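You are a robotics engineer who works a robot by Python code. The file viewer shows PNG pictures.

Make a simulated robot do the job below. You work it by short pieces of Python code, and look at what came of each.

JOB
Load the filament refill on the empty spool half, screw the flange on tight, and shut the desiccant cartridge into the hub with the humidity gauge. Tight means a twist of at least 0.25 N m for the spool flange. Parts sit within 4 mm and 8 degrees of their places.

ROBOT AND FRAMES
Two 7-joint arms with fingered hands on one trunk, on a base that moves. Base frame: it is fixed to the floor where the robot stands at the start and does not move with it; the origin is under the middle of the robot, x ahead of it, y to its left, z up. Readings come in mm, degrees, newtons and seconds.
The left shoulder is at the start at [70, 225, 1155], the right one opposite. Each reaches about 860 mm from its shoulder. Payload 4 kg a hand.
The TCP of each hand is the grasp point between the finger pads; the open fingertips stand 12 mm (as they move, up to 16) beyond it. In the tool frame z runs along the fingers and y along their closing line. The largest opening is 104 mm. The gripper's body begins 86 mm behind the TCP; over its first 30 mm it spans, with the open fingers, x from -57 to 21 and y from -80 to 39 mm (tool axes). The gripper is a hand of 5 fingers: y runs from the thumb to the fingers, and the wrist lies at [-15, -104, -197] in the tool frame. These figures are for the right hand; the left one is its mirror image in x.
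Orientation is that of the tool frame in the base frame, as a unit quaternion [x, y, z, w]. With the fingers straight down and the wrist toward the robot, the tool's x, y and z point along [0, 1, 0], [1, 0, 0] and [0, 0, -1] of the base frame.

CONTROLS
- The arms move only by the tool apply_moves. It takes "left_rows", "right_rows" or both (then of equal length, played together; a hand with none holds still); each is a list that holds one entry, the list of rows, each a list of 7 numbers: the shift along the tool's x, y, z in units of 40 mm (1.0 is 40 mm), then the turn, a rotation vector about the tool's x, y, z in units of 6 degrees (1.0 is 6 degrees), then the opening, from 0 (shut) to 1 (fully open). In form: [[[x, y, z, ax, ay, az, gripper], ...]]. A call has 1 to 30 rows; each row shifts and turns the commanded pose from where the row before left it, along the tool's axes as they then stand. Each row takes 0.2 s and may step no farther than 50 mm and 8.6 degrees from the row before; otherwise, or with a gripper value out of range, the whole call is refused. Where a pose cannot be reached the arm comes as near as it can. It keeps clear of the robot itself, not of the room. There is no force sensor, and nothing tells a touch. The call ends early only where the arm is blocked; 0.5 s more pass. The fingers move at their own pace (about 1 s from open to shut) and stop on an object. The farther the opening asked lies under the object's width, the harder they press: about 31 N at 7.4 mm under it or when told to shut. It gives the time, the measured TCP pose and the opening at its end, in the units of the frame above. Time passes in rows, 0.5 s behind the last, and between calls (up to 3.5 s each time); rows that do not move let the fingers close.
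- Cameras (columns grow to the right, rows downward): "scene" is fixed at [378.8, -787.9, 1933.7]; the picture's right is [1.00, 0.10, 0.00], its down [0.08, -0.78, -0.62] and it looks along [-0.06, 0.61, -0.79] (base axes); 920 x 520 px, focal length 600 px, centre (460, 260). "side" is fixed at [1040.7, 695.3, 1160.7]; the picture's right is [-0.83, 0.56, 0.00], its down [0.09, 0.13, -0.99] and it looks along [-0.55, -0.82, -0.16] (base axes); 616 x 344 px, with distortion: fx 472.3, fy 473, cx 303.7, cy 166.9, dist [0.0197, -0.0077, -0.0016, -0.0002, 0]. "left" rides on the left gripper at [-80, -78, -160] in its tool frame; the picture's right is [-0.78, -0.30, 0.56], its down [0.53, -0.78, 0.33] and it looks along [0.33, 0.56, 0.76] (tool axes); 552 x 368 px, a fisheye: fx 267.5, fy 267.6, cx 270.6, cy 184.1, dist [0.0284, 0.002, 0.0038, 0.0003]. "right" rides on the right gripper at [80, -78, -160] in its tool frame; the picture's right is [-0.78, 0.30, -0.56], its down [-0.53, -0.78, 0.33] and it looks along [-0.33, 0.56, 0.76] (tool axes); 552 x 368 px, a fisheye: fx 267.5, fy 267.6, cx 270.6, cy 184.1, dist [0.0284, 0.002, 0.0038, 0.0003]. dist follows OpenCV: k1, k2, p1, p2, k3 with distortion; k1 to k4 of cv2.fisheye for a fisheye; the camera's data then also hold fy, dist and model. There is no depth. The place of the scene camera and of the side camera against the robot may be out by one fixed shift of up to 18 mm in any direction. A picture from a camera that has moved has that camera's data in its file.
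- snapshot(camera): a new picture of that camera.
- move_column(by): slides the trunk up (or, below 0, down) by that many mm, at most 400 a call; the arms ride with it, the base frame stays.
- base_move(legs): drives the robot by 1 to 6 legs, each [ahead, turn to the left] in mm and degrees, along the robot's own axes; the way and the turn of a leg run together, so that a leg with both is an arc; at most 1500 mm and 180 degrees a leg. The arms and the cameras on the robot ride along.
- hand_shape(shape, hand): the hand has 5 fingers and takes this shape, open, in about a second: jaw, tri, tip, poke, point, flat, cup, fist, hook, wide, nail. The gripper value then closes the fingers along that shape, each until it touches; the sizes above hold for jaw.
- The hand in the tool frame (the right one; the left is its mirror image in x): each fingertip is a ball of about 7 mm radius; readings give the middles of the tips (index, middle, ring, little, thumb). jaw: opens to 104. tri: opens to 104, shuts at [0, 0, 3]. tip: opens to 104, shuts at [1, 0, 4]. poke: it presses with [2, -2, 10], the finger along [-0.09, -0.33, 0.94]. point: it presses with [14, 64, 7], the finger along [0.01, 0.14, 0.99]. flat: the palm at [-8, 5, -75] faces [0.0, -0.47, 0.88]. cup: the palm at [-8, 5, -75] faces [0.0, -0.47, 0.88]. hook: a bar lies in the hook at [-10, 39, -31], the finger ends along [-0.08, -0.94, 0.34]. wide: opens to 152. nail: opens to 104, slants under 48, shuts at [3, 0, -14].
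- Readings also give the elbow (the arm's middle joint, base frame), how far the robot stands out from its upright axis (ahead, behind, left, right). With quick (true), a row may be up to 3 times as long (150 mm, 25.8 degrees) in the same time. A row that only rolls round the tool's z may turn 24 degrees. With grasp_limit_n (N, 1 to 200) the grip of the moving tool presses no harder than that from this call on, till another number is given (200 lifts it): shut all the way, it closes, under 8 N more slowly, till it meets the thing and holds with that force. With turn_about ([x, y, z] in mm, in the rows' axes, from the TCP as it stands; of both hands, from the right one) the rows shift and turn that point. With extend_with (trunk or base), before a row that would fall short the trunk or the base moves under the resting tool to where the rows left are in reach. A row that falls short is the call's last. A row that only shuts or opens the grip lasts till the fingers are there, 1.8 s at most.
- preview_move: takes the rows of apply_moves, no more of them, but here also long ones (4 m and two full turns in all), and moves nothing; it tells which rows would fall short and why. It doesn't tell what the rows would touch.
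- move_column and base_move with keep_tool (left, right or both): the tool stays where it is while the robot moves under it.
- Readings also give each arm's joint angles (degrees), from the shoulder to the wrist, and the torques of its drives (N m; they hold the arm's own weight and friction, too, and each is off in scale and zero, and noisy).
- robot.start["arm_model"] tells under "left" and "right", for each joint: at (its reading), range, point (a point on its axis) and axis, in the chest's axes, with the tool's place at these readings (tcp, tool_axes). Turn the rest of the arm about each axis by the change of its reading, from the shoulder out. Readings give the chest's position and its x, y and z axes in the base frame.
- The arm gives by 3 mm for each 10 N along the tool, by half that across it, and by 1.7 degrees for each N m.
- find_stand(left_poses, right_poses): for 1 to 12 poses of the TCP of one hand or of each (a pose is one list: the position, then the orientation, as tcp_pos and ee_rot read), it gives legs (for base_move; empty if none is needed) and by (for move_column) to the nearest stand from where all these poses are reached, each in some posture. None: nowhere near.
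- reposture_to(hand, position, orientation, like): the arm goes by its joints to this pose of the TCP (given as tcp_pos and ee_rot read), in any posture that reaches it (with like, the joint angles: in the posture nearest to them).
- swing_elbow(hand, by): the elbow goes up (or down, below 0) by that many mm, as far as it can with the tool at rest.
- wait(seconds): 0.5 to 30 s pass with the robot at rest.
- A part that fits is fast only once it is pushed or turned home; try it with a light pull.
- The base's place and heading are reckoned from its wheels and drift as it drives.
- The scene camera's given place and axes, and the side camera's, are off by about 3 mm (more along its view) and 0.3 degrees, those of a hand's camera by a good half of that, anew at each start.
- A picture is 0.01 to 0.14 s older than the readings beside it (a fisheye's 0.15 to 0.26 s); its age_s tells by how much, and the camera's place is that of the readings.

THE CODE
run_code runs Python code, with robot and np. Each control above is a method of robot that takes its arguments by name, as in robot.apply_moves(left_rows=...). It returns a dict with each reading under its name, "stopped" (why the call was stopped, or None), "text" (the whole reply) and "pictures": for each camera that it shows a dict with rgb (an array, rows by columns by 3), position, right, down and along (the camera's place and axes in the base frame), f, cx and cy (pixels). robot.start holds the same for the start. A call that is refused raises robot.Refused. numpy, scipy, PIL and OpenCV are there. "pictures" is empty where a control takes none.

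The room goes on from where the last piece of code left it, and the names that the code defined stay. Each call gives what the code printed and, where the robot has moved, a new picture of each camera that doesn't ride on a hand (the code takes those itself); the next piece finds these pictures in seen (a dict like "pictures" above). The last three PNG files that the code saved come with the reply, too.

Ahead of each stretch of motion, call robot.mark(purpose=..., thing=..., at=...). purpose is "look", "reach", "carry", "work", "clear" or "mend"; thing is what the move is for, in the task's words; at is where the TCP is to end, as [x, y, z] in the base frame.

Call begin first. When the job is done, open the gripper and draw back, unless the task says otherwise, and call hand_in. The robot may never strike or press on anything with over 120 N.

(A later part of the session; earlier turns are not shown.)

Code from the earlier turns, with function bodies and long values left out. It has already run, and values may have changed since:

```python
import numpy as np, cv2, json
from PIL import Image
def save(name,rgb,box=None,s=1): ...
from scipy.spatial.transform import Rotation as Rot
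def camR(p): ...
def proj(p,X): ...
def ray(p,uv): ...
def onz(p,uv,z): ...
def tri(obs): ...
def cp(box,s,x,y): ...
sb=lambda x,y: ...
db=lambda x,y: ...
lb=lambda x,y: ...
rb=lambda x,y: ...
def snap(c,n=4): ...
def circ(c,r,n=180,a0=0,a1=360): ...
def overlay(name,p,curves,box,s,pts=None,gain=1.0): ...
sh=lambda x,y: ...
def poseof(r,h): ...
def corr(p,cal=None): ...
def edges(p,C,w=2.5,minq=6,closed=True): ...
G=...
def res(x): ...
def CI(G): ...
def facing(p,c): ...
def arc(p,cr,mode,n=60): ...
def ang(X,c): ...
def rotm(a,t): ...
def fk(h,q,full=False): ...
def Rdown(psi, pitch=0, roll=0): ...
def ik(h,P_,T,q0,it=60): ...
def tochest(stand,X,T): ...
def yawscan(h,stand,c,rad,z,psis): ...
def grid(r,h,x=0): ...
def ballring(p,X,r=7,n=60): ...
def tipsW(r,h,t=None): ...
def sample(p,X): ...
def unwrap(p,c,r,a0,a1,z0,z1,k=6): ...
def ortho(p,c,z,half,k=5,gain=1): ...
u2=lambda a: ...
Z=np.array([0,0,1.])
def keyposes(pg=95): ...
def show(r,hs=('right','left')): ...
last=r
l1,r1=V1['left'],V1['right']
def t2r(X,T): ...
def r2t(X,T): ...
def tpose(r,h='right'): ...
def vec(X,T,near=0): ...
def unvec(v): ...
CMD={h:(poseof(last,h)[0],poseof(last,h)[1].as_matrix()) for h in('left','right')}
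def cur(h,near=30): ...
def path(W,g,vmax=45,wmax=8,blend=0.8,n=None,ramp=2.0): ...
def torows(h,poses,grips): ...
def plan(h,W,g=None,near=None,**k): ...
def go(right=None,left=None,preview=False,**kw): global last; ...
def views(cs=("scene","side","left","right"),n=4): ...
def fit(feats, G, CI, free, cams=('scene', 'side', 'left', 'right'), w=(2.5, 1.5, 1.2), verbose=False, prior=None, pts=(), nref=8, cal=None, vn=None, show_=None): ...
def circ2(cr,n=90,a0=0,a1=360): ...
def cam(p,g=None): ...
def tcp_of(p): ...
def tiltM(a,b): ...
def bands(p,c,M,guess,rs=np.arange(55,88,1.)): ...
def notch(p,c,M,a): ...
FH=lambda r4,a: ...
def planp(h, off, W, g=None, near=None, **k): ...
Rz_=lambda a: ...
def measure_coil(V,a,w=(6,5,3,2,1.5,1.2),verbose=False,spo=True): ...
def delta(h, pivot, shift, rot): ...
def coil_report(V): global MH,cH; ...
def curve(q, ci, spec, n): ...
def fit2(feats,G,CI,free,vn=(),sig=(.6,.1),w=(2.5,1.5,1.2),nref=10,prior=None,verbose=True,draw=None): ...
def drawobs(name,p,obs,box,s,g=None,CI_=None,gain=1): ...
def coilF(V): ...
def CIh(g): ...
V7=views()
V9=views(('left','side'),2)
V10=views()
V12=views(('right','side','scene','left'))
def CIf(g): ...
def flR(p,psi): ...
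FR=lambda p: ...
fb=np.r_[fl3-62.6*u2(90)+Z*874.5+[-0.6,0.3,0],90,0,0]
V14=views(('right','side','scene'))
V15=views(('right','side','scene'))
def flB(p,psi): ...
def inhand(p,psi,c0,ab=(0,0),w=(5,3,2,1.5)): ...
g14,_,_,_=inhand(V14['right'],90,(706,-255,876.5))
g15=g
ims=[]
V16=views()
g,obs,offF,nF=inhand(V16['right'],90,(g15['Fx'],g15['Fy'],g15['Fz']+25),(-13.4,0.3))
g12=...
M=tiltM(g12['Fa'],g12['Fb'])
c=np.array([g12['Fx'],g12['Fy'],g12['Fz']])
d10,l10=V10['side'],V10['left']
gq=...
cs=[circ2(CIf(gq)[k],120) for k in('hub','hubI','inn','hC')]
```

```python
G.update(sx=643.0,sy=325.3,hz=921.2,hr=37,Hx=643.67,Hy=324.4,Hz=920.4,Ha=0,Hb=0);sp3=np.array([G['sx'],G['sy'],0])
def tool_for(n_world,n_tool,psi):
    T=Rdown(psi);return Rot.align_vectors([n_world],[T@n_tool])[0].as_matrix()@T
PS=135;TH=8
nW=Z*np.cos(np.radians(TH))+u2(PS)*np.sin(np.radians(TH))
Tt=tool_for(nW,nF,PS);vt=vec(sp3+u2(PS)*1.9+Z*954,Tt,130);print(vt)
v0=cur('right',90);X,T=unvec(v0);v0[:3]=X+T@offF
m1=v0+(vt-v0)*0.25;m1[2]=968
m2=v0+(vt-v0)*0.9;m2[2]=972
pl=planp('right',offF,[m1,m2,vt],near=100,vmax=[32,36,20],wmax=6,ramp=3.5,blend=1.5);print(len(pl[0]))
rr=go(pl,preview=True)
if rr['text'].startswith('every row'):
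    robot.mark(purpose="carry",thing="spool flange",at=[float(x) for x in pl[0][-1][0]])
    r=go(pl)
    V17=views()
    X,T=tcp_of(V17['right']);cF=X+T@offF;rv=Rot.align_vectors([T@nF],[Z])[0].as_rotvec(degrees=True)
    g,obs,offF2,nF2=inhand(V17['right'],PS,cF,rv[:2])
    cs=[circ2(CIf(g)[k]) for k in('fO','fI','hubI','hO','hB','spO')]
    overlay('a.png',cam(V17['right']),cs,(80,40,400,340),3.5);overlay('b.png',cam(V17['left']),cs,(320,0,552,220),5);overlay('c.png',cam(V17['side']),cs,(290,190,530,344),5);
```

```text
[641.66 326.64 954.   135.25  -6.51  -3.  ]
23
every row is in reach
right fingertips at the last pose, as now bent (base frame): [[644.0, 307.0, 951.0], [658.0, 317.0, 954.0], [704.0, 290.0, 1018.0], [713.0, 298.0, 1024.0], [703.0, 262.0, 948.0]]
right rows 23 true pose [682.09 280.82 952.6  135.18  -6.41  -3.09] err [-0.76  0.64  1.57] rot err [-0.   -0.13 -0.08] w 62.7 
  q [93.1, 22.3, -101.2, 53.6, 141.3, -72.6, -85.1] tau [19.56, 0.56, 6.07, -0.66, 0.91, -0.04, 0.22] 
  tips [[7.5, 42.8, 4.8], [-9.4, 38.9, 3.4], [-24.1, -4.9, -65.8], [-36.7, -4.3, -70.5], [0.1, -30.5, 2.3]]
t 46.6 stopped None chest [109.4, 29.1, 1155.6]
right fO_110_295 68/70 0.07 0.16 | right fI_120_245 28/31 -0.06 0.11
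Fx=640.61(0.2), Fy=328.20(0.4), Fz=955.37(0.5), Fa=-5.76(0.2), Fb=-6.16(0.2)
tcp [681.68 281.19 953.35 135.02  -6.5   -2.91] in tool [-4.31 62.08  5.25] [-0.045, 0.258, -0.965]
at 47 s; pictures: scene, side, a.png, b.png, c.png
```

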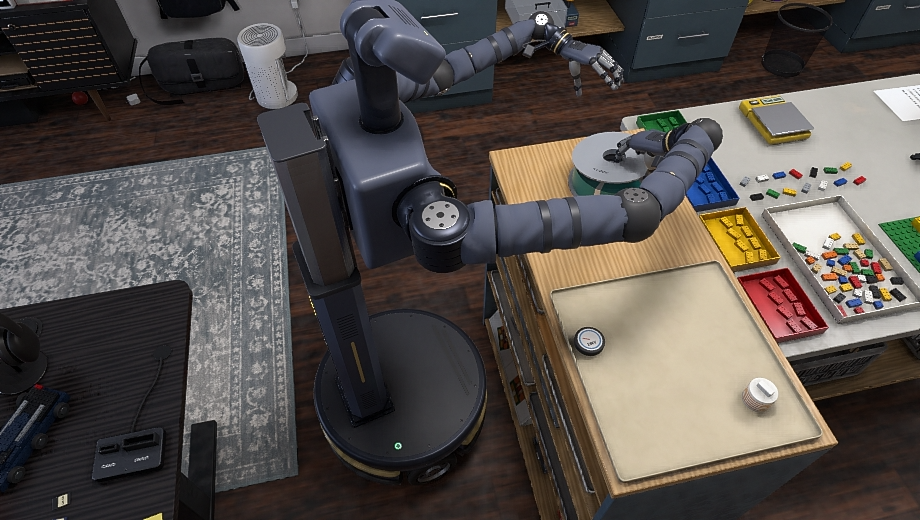

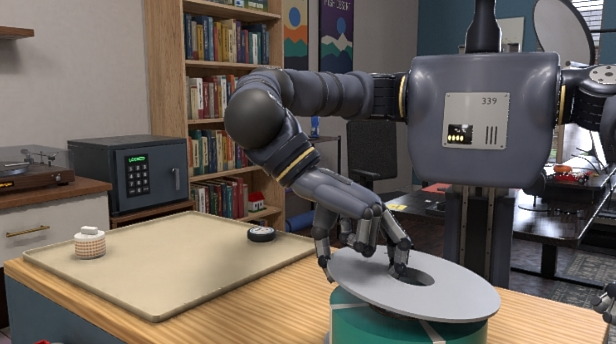

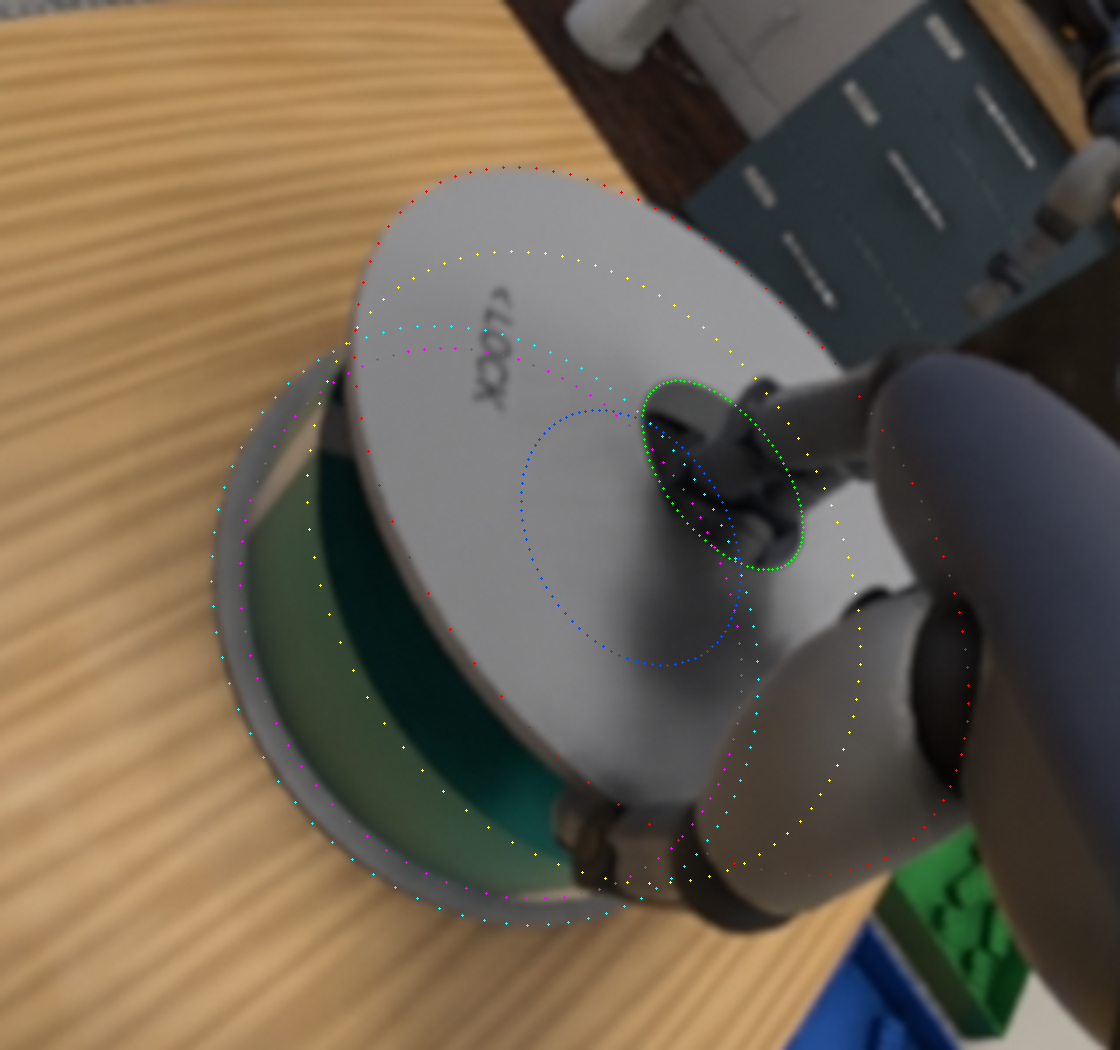

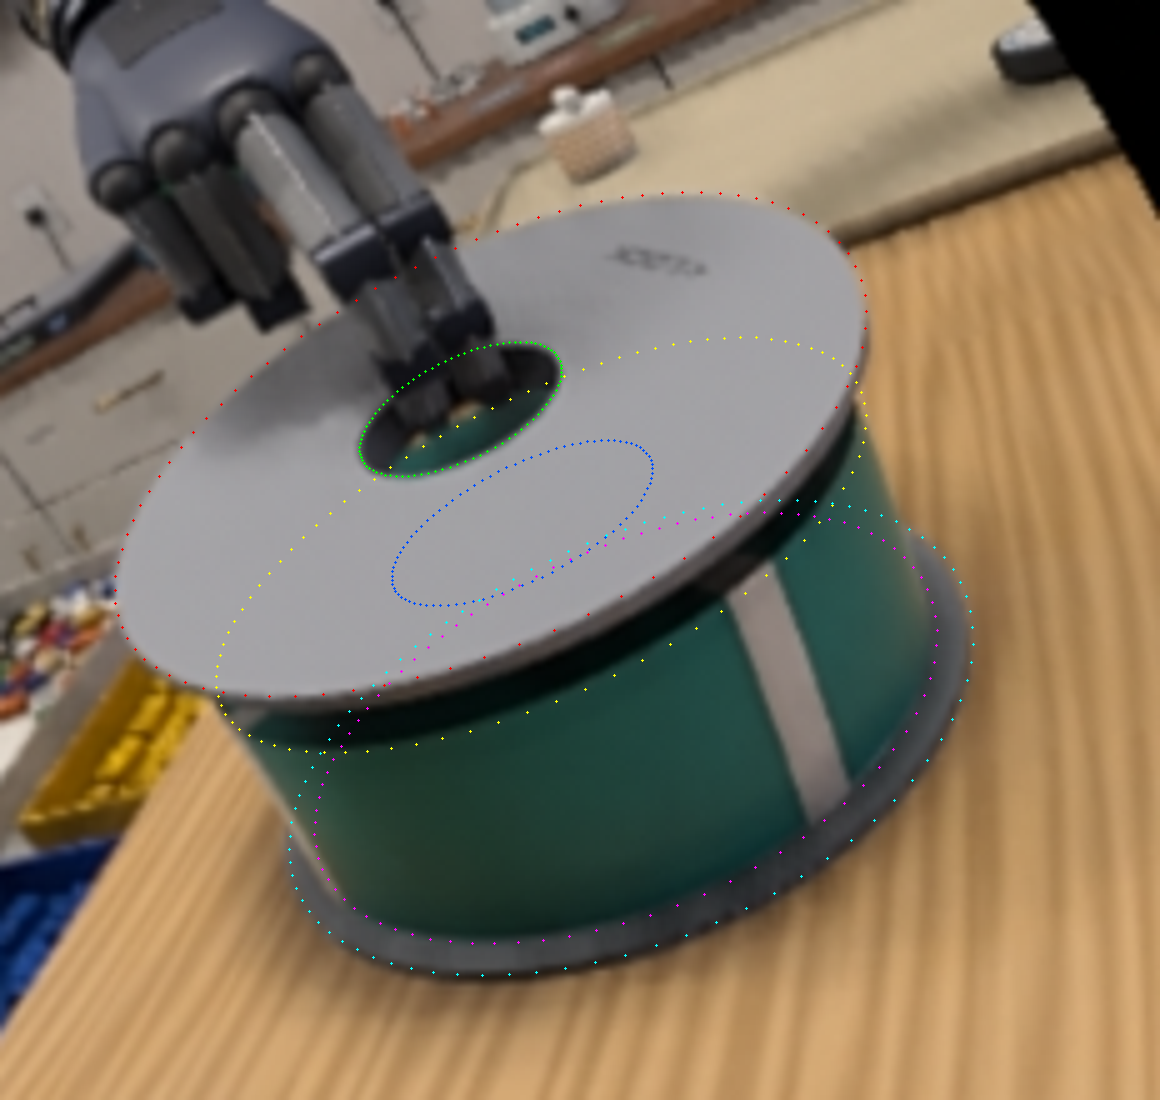

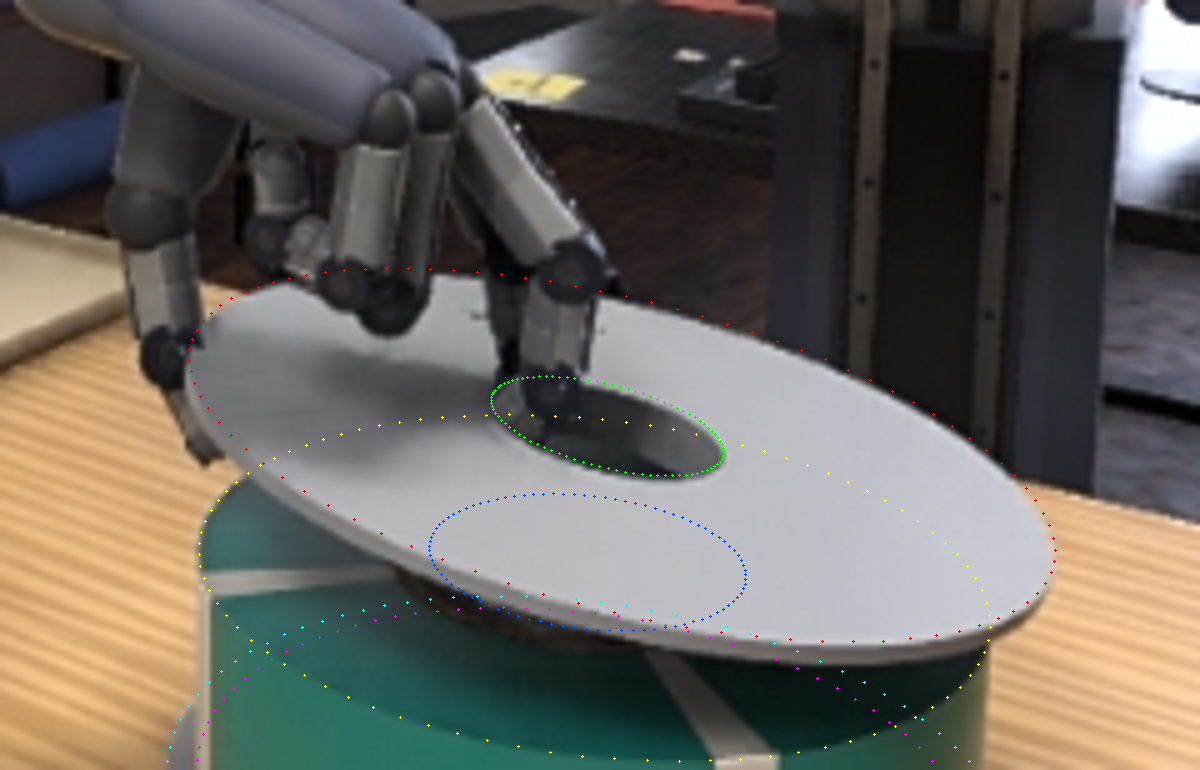

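```python
def flange_meas(V,g,psi,w=(3,2,1.5,1.2),right=True,occl=None):
    rr_,l5,d5,s5=V['right'],V['left'],V['side'],V['scene']
    F=[(l5,('c','fO',0,60)),(l5,('c','fO',200,270)),(l5,('c','fO',80,180)),(l5,('c','fI',40,220)),(l5,('c','hB',70,190)),(l5,('c','spO',195,215)),
       (d5,('c','fO',130,185)),(d5,('c','fO',-30,110)),(d5,('c','fI',-20,160)),(s5,('c','fO',60,200))]
    if right: F+=[(rr_,('c','fO',psi-25,psi+60)),(rr_,('c','fI',psi-15,psi+110)),(rr_,('c','hB',psi+85,psi+150)),(rr_,('c','spO',psi+70,psi+150))]
    g,obs=fit2(F,g,CIf,['Fx','Fy','Fz','Fa','Fb'],vn=[l5,rr_] if right else [l5],sig=(1.2,.2),w=w)
    cF=np.array([g['Fx'],g['Fy'],g['Fz']]);n=tiltM(g['Fa'],g['Fb'])[:,2]
    B=cF-13.8*n-sp3;uu=u2(psi);vv=u2(psi+90)
    print('boss bottom rel: along %.2f across %.2f z %.1f; tilt along %.2f across %.2f'%(B@uu,B@vv,B[2],np.degrees(n@uu),np.degrees(n@vv)),'top rel',cF-sp3)
    return g,obs,cF,n
g17,obs,cF,nW=flange_meas(V17,g,135)
X,T=tcp_of(V17['right']);print('thumb',X+T@np.array(last['right_fingertips'][4])-sp3, np.linalg.norm((X+T@np.array(last['right_fingertips'][4])-sp3)[:2]))
drawobs('a.png',V17['side'],obs,(310,230,510,344),6,g17,CIf);drawobs('b.png',V17['left'],obs,(320,0,552,220),5,g17,CIf);
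```

```text
left fO_0_60 27/29 -0.08 0.10 | left fO_200_270 40/40 -0.01 0.11 | left fO_80_180 70/70 0.10 0.10 | left fI_40_220 35/35 -0.20 0.20 | left hB_70_190 64/70 0.01 0.15 | left spO_195_215 10/10 -0.06 0.20 | side fO_130_185 35/36 0.09 0.09 | side fO_-30_110 63/70 -0.01 0.11 | side fI_-20_160 36/36 -0.00 0.09 | scene fO_60_200 46/54 -0.09 0.15 | right fO_110_195 67/70 0.01 0.10 | right fI_120_245 28/31 -0.10 0.10 | right hB_220_285 46/67 -0.11 0.12 | right spO_205_285 39/70 0.19 0.21
Fx=640.27(0.1), Fy=327.73(0.1), Fz=953.87(0.1), Fa=-5.61(0.1), Fb=-6.30(0.1)
view noise [('left', [0.2, 0.15, -0.57, -0.07, 0.13, 0.11]), ('right', [-1.18, -0.01, -0.06, -0.11, -0.04, -0.17])]
boss bottom rel: along 1.63 across 0.09 z 940.2; tilt along 8.39 across 0.49 top rel [ -2.73   2.43 953.87]
thumb [ 60.07 -65.21 947.61] 88.65715176073287
at 47 s; pictures: a.png, b.png
```

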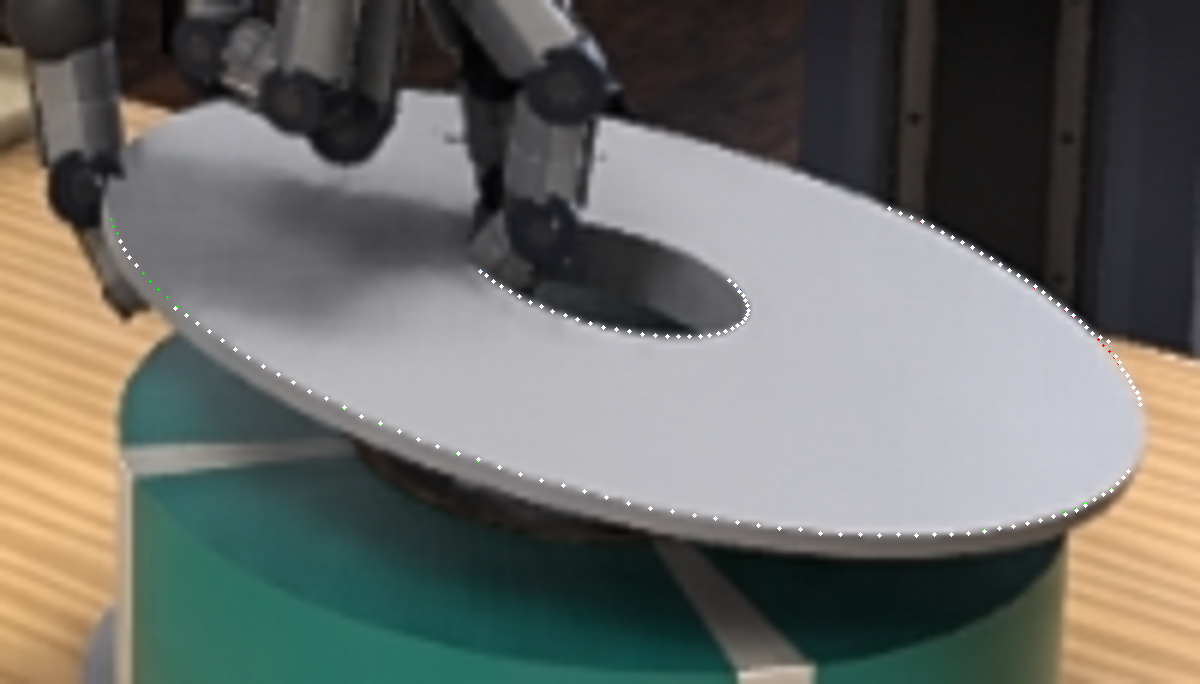

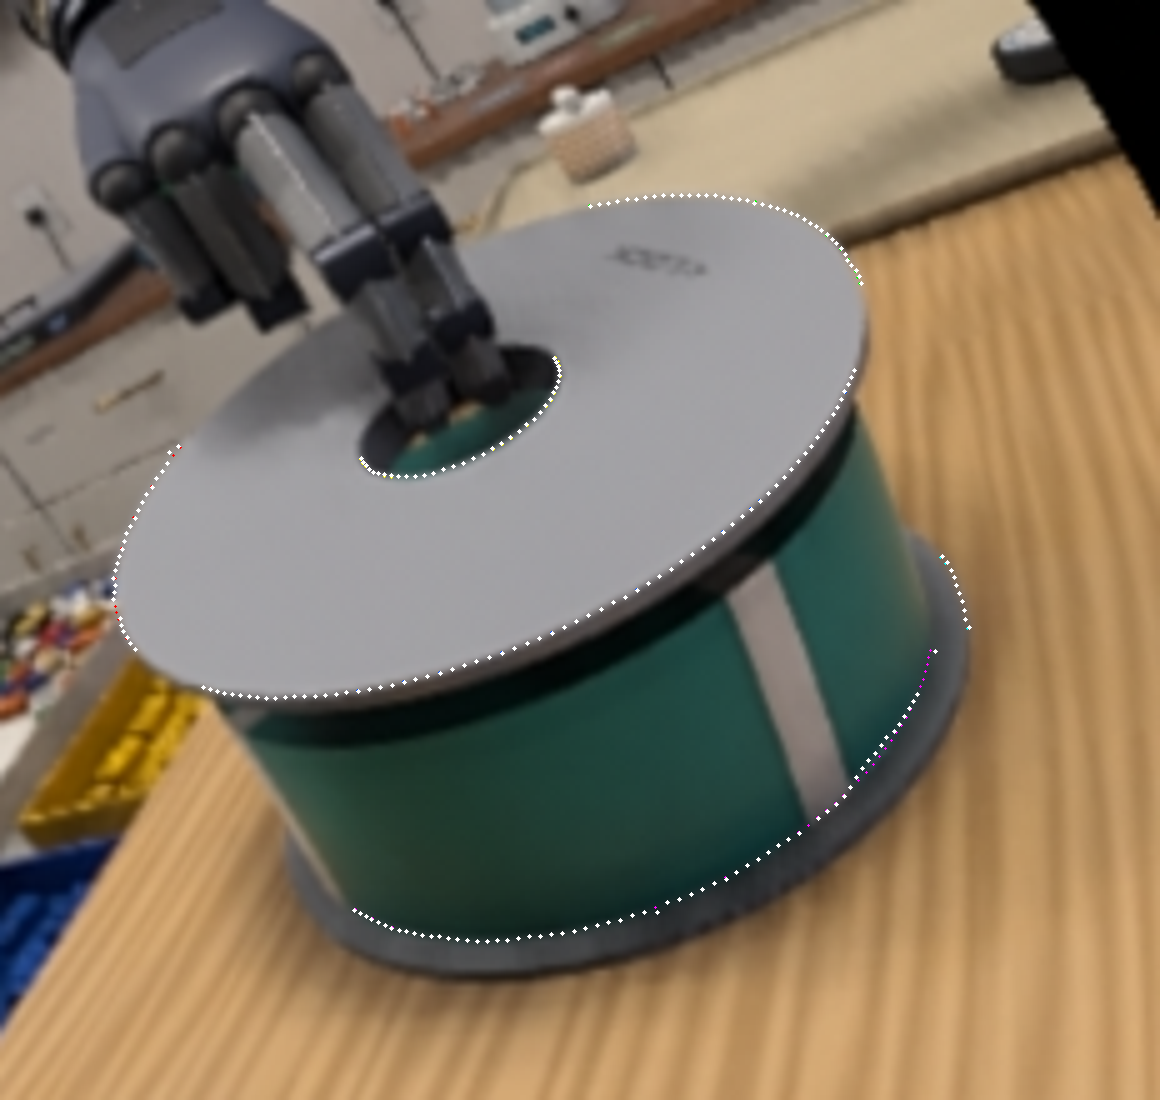

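```python
NEAR=130
B=cF-13.8*nW
t1=delta('right',B,-1.6*u2(135)-0.1*u2(225)+[0,0,-7],0.4*u2(135));t2=t1+[0,0,-9.5,0,0,0]
X,T=unvec(t1);T0=r2t(*CMD['right'])[1];n1=T@T0.T@nW;print(np.degrees(n1@u2(135)),np.degrees(n1@u2(225)))
robot.mark(purpose="carry",thing="spool flange",at=[float(x) for x in t2[:3]])
r=go(plan('right',[t1,t2],vmax=[5,4],blend=.4,ramp=1.2))
V18=views()
g18,obs,cF,nW=flange_meas(V18,dict(g17,Fx=g17['Fx']+1.1,Fy=g17['Fy']-1.1,Fz=g17['Fz']-16.5),135)
drawobs('a.png',V18['side'],obs,(310,230,510,344),6,g18,CIf);drawobs('b.png',V18['left'],obs,(320,0,552,220),5,g18,CIf);
```

```text
8.387144332353161 0.09325665056093103
right rows 6 true pose [684.08 280.1  937.5  135.1   -6.49  -2.62] err [-0.02  0.94  2.95] rot err [ 0.   -0.02 -0.15] w 62.7 
  q [91.3, 21.9, -100.8, 52.2, 140.9, -72.7, -86.2] tau [18.81, 0.64, 6.21, -0.71, 0.96, 0.07, 0.09] 
  tips [[7.5, 42.8, 4.8], [-9.4, 38.9, 3.4], [-24.1, -4.9, -65.8], [-36.7, -4.3, -70.5], [0.1, -30.5, 2.3]]
t 47.9 stopped None chest [109.5, 29.2, 1155.6]
left fO_0_60 26/30 -0.07 0.15 | left fO_200_270 41/41 -0.09 0.09 | left fO_80_180 70/70 0.00 0.10 | left fI_40_220 35/35 -0.29 0.29 | left hB_70_190 62/70 0.22 0.32 | left spO_195_215 10/10 -0.02 0.15 | side fO_130_185 32/36 0.03 0.17 | side fO_-30_110 60/70 0.00 0.10 | side fI_-20_160 36/36 0.05 0.09 | scene fO_60_200 51/53 -0.09 0.19 | right fO_110_195 65/70 0.02 0.11 | right fI_120_245 28/31 -0.10 0.11 | right hB_220_285 50/70 -0.09 0.10 | right spO_205_285 35/70 0.12 0.20
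Fx=642.57(0.1), Fy=326.63(0.1), Fz=939.03(0.1), Fa=-5.86(0.1), Fb=-5.91(0.1)
view noise [('left', [1.3, 0.76, 0.27, -0.02, 0.14, 0.02]), ('right', [-0.22, -0.19, -0.72, -0.0, -0.03, 0.01])]
boss bottom rel: along -0.76 across -0.65 z 925.4; tilt along 8.30 across 0.04 top rel [ -0.43   1.33 939.03]
at 48 s; pictures: scene, side, a.png, b.png
```

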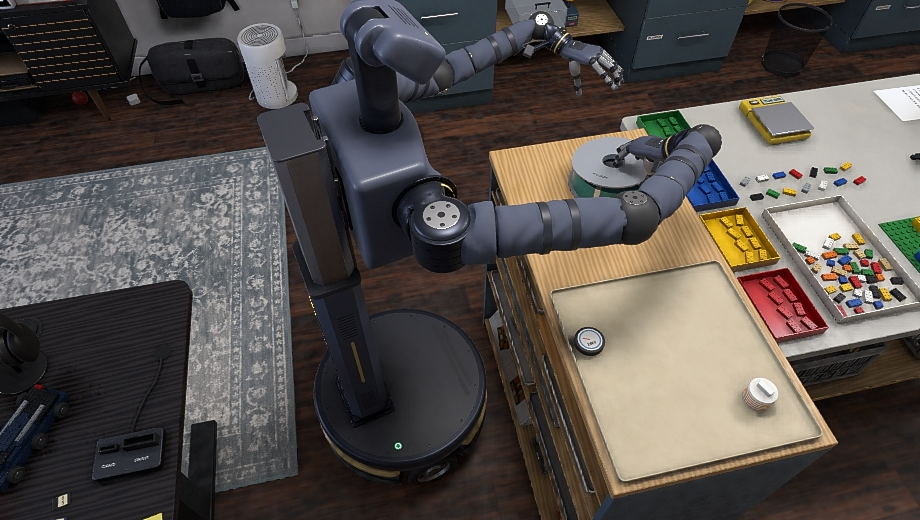

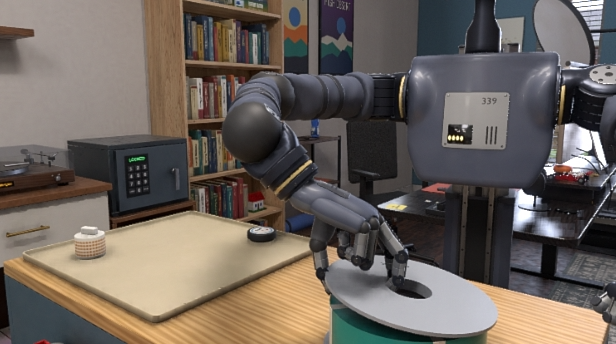

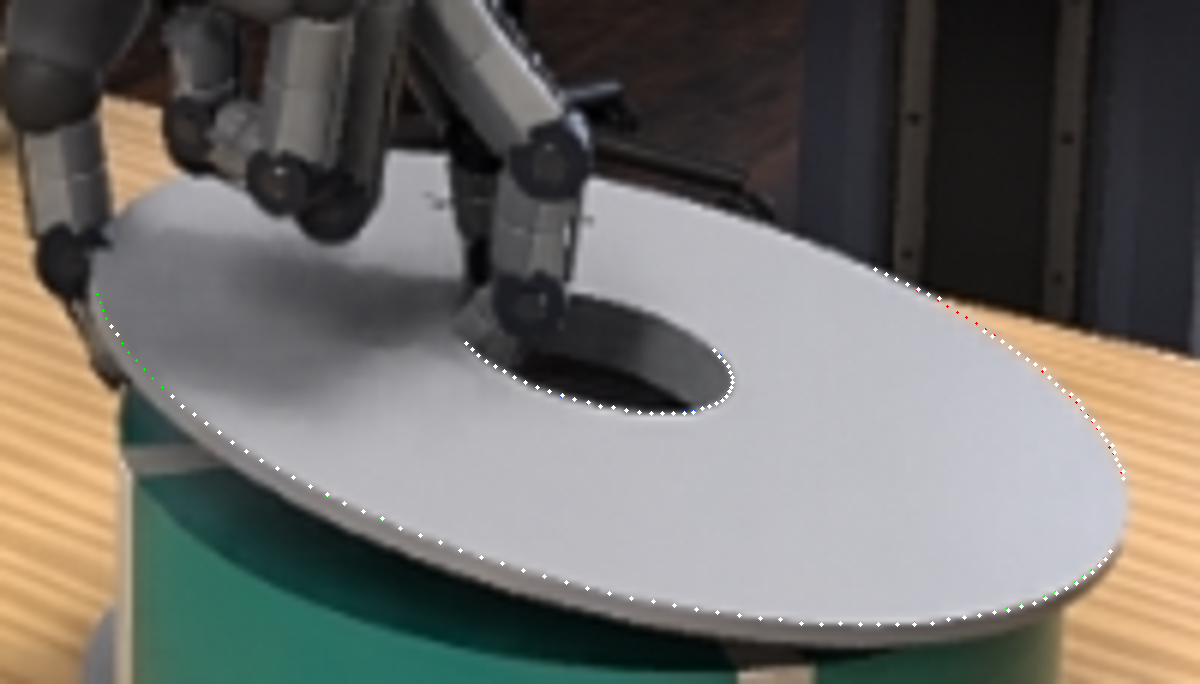

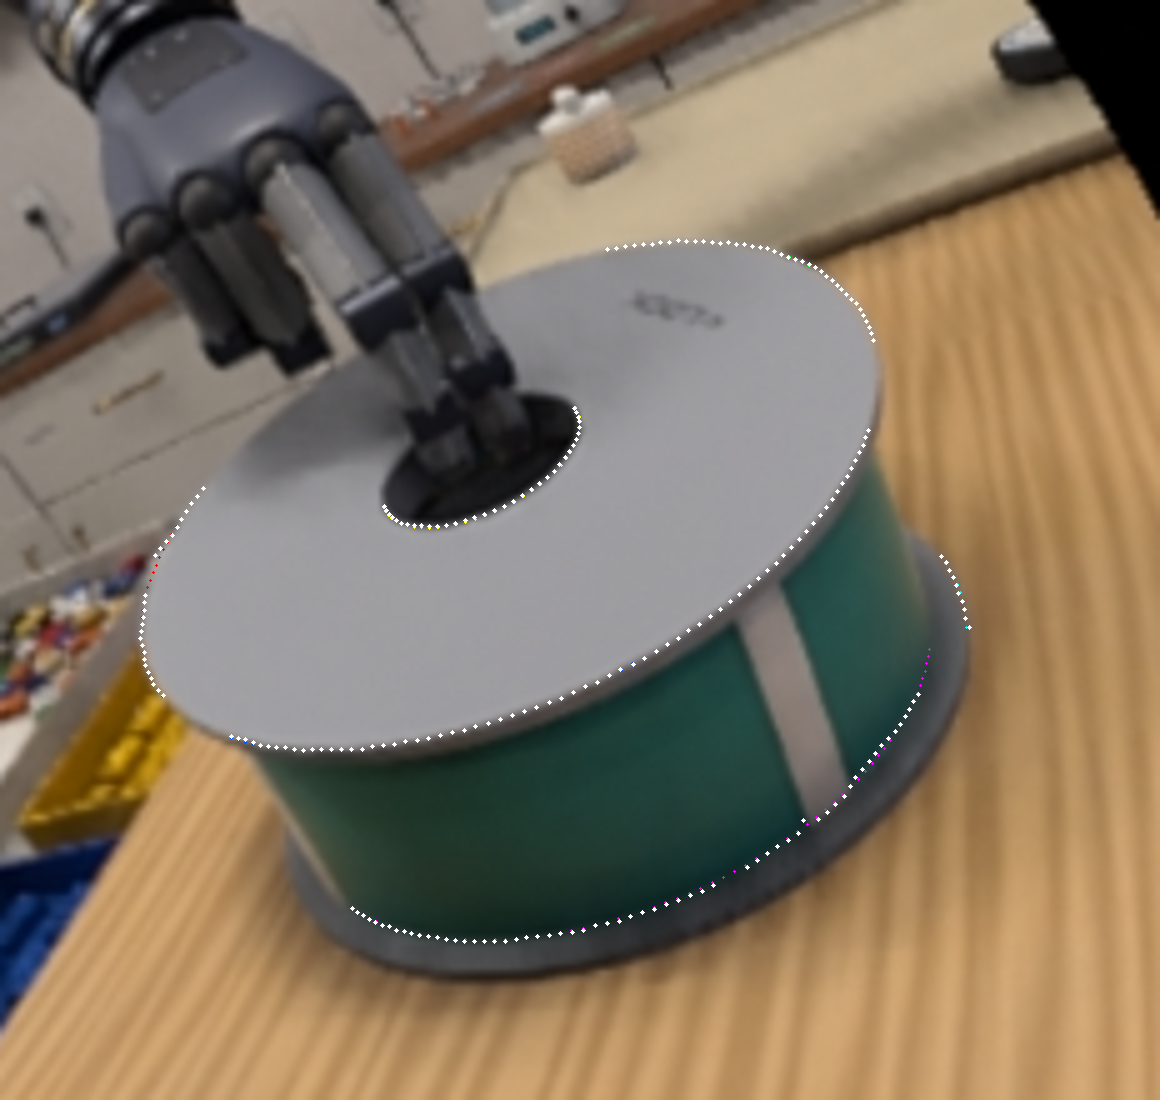

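```python
v=cur('right',130);v[:3]+=0.7*u2(135)+0.5*u2(225)+[0,0,-2]
X,T=unvec(v)
v2=v.copy();v2[4]+=1.5;X2,T2=unvec(v2)
A=np.linspace(v,v2,6)
robot.mark(purpose="carry",thing="spool flange",at=[float(x) for x in v[:3]])
r=go(([(X,T)]+[unvec(a) for a in A],[0,0,0.62,0.68,0.75,0.82,0.89]))
V19=views()
g19,obs,cF,nW=flange_meas(V19,dict(g18,Fx=G['sx'],Fy=G['sy'],Fz=930,Fa=0,Fb=0),135,w=(7,5,3,2,1.5))
drawobs('a.png',V19['side'],obs,(310,230,510,344),6,g19,CIf);drawobs('b.png',V19['left'],obs,(320,0,552,220),5,g19,CIf);drawobs('c.png',V19['right'],obs,(80,40,400,340),3.5,g19,CIf);
```

```text
right rows 7 true pose [683.18 279.61 934.8  135.22  -5.16  -2.81] err [-0.07  0.31  2.25] rot err [ 0.26 -0.04 -0.02] w 93.0 
  q [91.6, 21.8, -101.2, 53.1, 139.8, -71.9, -85.4] tau [18.36, 0.07, 5.66, -0.66, 0.75, -0.05, 0.12] 
  tips [[9.3, 58.8, 3.0], [-9.1, 53.6, 3.9], [-25.1, -6.9, -57.0], [-35.6, -8.1, -63.0], [0.5, -54.9, 2.2]]
t 49.8 stopped None chest [109.3, 29.1, 1155.6]
left fO_0_60 26/26 -0.04 0.12 | left fO_200_270 33/35 -0.09 0.12 | left fO_80_180 70/70 0.01 0.09 | left fI_40_220 33/33 -0.31 0.31 | left hB_70_190 69/70 0.16 0.23 | left spO_195_215 10/10 -0.08 0.17 | side fO_130_185 32/35 0.03 0.13 | side fO_-30_110 63/70 0.08 0.10 | side fI_-20_160 37/37 0.00 0.08 | scene fO_60_200 41/55 -0.07 0.17 | right fO_110_195 66/70 0.01 0.08 | right fI_120_245 32/34 -0.05 0.07 | right hB_220_285 55/70 -0.59 0.59 | right spO_205_285 66/70 0.92 0.92
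Fx=642.98(0.1), Fy=325.66(0.1), Fz=931.35(0.1), Fa=-0.07(0.1), Fb=0.17(0.1)
view noise [('left', [0.29, -0.26, -0.29, -0.1, 0.18, 0.04]), ('right', [-1.34, -0.61, -0.8, -0.0, -0.13, -0.07])]
boss bottom rel: along 0.29 across -0.20 z 917.5; tilt along -0.07 across -0.17 top rel [ -0.02   0.36 931.35]
at 50 s; pictures: scene, side, a.png, b.png, c.png
```

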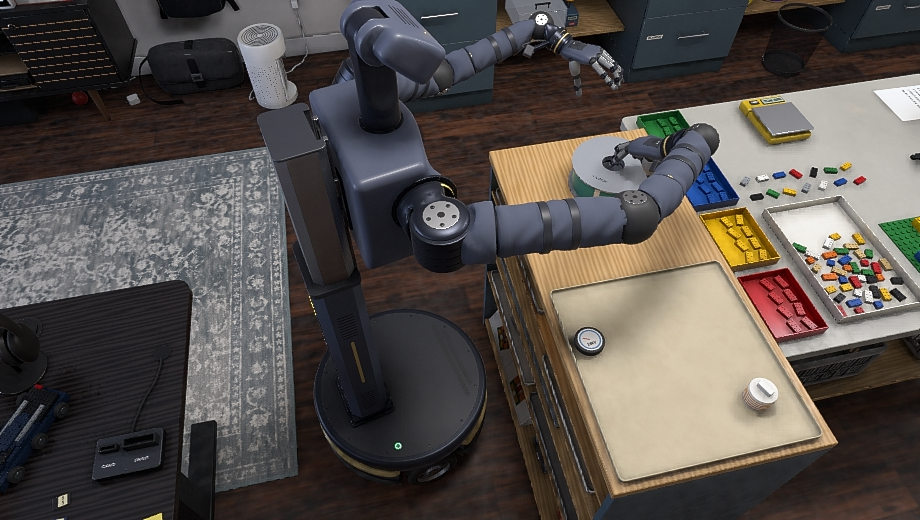

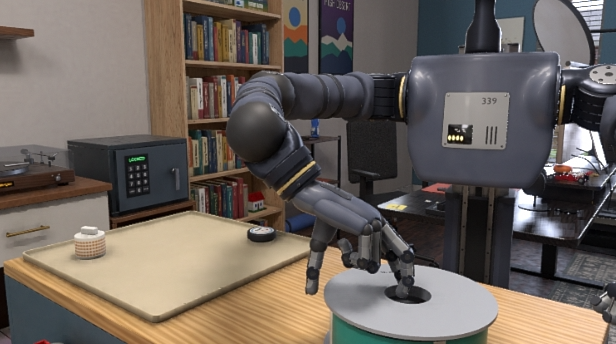

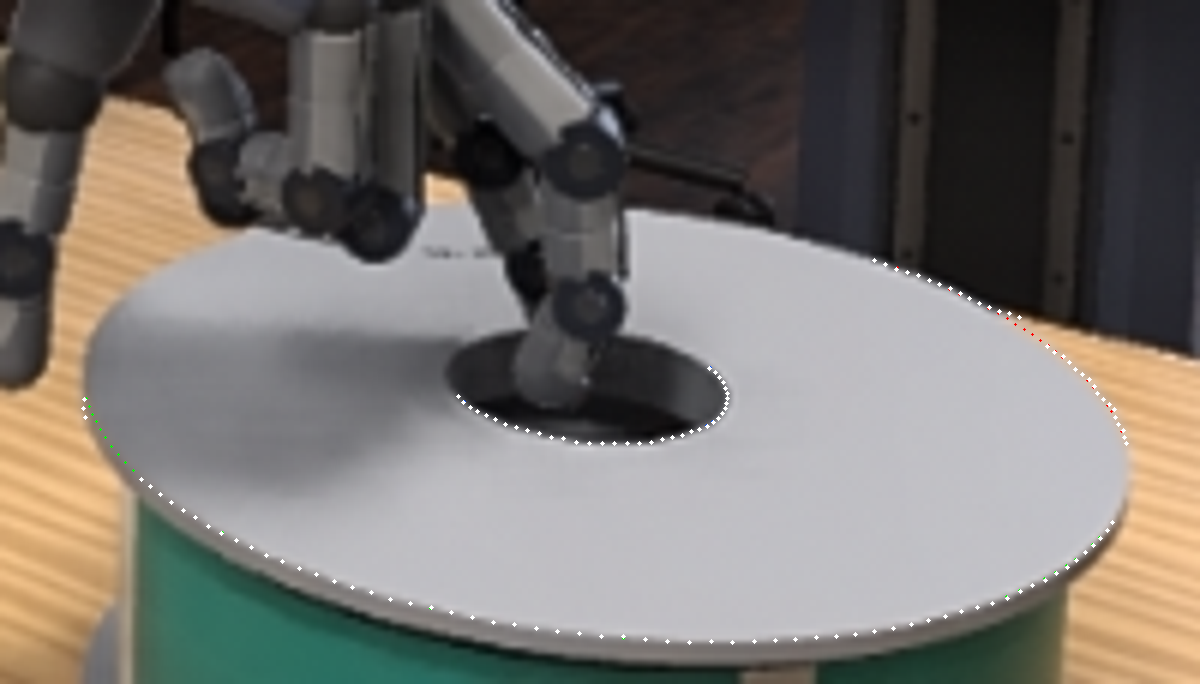

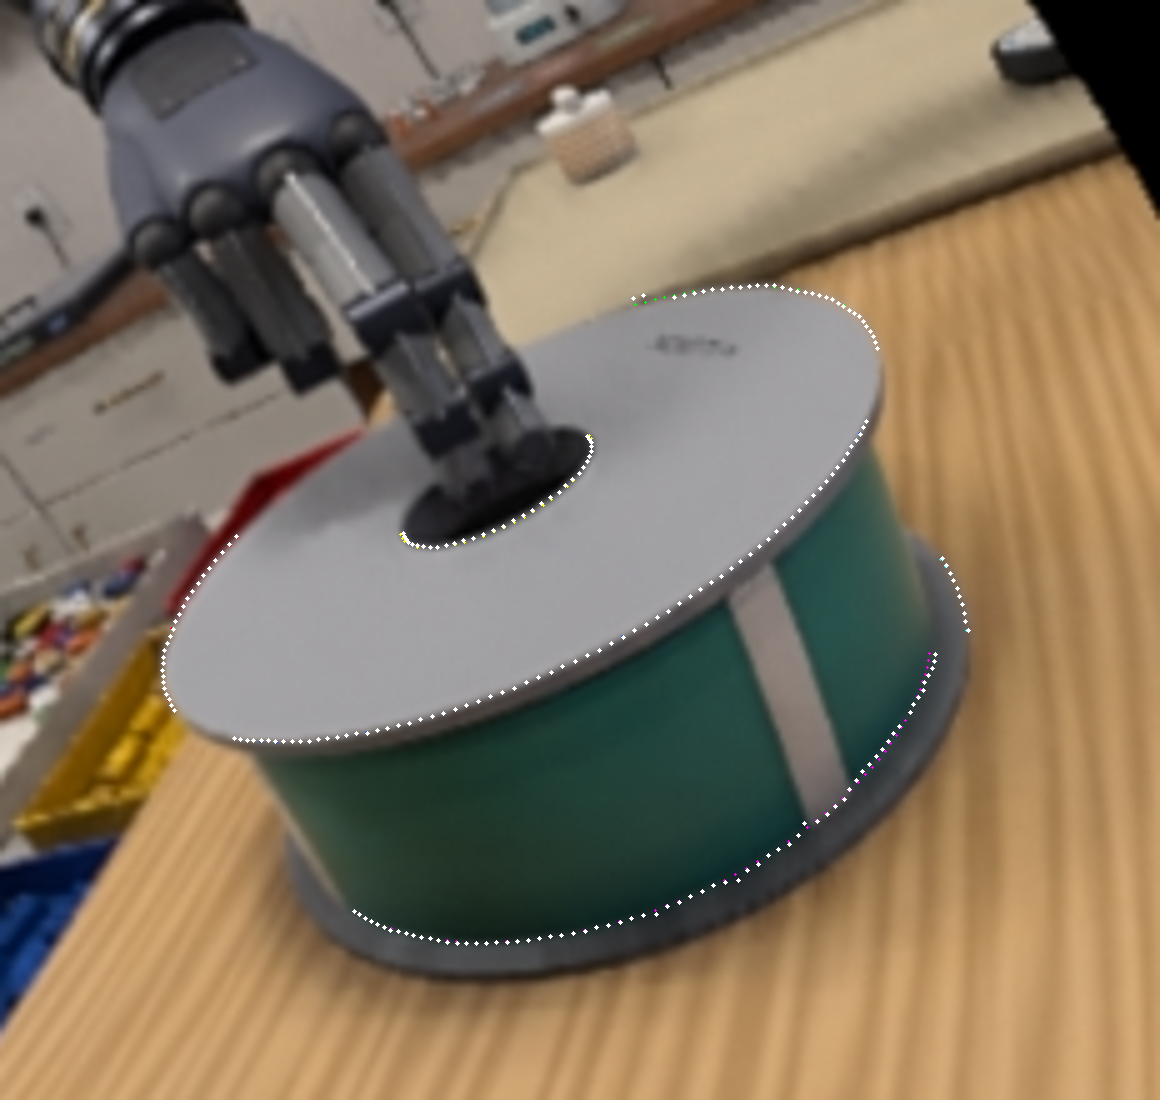

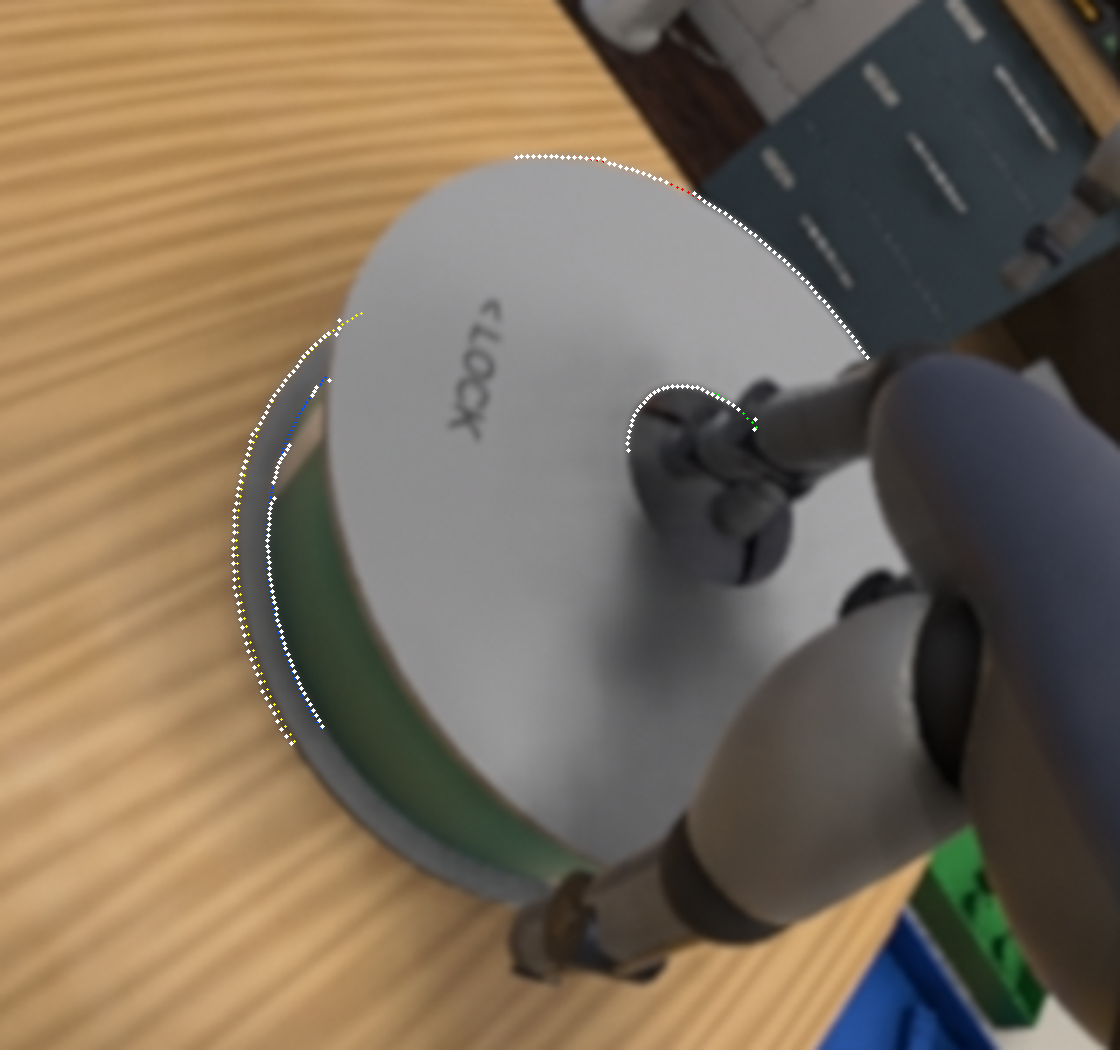

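```python
AX=np.array([643.0,325.5,0]);GOFF=np.array([-1.5,64.3])
def gpose(psi,z,pit=2.0):
    X=AX-GOFF[1]*u2(psi)-GOFF[0]*u2(psi+90)+Z*z
    return np.r_[X,psi,pit,0]
def arcplan(p0,p1,z0,z1,g,wmax=7,ramp=1.5,g0=None):
    L_=abs(p1-p0)/wmax;n=int(np.ceil(L_+min(ramp,L_)))
    tt=np.linspace(0,1,2001);f=min(ramp/n,.5);v=np.minimum(1,np.minimum(tt,1-tt)/f);s=np.r_[0,np.cumsum((v[1:]+v[:-1])/2)];s/=s[-1]
    ss=np.interp(np.arange(1,n+1)/n,tt,s)
    return [unvec(gpose(p0+(p1-p0)*s_,z0+(z1-z0)*s_)) for s_ in ss],np.full(n,g) if g0 is None else g0+(g-g0)*ss
ZG=928.8
poses,gs=plan('right',[gpose(135,ZG)],[0.84],vmax=8,wmax=4,ramp=1)
poses+=[poses[-1]];gs=np.r_[gs,0]
robot.mark(purpose="work",thing="spool flange",at=[float(x) for x in gpose(85,ZG)[:3]])
r=go((poses,gs),grasp_limit_n=10)
V20=views(n=2)
g20,obs,cF,nW=flange_meas(V20,g19,135,right=False)
if abs(g20['Fa'])+abs(g20['Fb'])<2.5:
    r=go(arcplan(135,85,ZG,ZG-1,0,wmax=6))
    V21=views()
    g21,obs,cF,nW=flange_meas(V21,g20,85,right=False)
    print(bands(cam(V21['side']),np.array([G['Hx'],G['Hy'],G['Hz']]),np.eye(3),[64]))
    drawobs('a.png',V21['side'],obs,(310,230,510,344),6,g21,CIf);drawobs('b.png',V21['left'],obs,(320,0,552,220),5,g21,CIf);save('c.png',V21['right']['rgb'],(80,40,400,340),3.5)
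```

```text
right rows 4 true pose [687.47 279.16 929.9  134.9    2.    -0.03] err [0.07 0.19 1.1 ] rot err [ 0.02 -0.02 -0.1 ] w 73.0 
  q [93.5, 18.0, -104.2, 50.1, 135.9, -74.4, -81.3] tau [18.25, -1.15, 5.84, -0.83, 1.04, 0.15, 0.15] 
  tips [[8.3, 47.0, 6.2], [-8.1, 44.2, 4.0], [-25.7, -7.3, -59.9], [-35.8, -6.2, -65.9], [0.2, -38.3, 3.3]]
t 52.4 stopped None chest [109.5, 28.8, 1155.6]
left fO_0_60 26/26 -0.05 0.12 | left fO_200_270 33/36 -0.11 0.17 | left fO_80_180 70/70 0.01 0.09 | left fI_40_220 33/33 -0.22 0.22 | left hB_70_190 63/70 0.09 0.19 | left spO_195_215 10/10 0.05 0.11 | side fO_130_185 31/35 0.09 0.10 | side fO_-30_110 59/70 0.00 0.10 | side fI_-20_160 37/37 -0.00 0.09 | scene fO_60_200 43/55 -0.10 0.19
Fx=643.00(0.2), Fy=325.72(0.1), Fz=931.36(0.1), Fa=-0.06(0.1), Fb=0.16(0.1)
view noise [('left', [0.7, -1.01, -0.6, 0.11, 0.17, 0.0])]
boss bottom rel: along 0.31 across -0.26 z 917.6; tilt along -0.07 across -0.16 top rel [  0.     0.42 931.36]
right rows 10 true pose [635.67 261.24 930.6   85.01   1.71  -0.29] err [-0.23 -0.34  2.8 ] rot err [ 0.27 -0.32  0.01] w 71.7 
  q [114.1, 28.6, -129.2, 95.2, 111.6, -27.6, -1.4] tau [15.94, -0.86, 6.29, -3.38, -0.18, 1.25, 0.23] 
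  tips [[8.3, 47.0, 6.2], [-8.2, 43.1, 4.0], [-26.9, -5.5, -65.7], [-36.9, -5.9, -70.0], [0.3, -38.7, 3.0]]
t 54.9 stopped None chest [109.1, 28.6, 1155.2]
left fO_0_60 26/26 -0.01 0.11 | left fO_200_270 34/35 -0.10 0.19 | left fO_80_180 70/70 0.01 0.09 | left fI_40_220 33/33 -0.19 0.19 | left hB_70_190 62/70 0.11 0.11 | left spO_195_215 10/10 0.03 0.15 | side fO_130_185 31/35 0.02 0.11 | side fO_-30_110 70/70 0.10 0.11 | side fI_-20_160 37/37 -0.09 0.10 | scene fO_60_200 32/55 0.15 0.20
Fx=642.92(0.2), Fy=325.86(0.1), Fz=930.75(0.1), Fa=0.00(0.1), Fb=0.19(0.1)
view noise [('left', [0.77, -1.31, -0.56, 0.11, 0.18, 0.06])]
boss bottom rel: along 0.55 across 0.18 z 917.0; tilt along 0.01 across -0.19 top rel [ -0.08   0.56 930.75]
[(71.5, 5.0, 4)]
at 55 s; pictures: scene, side, a.png, b.png, c.png
```

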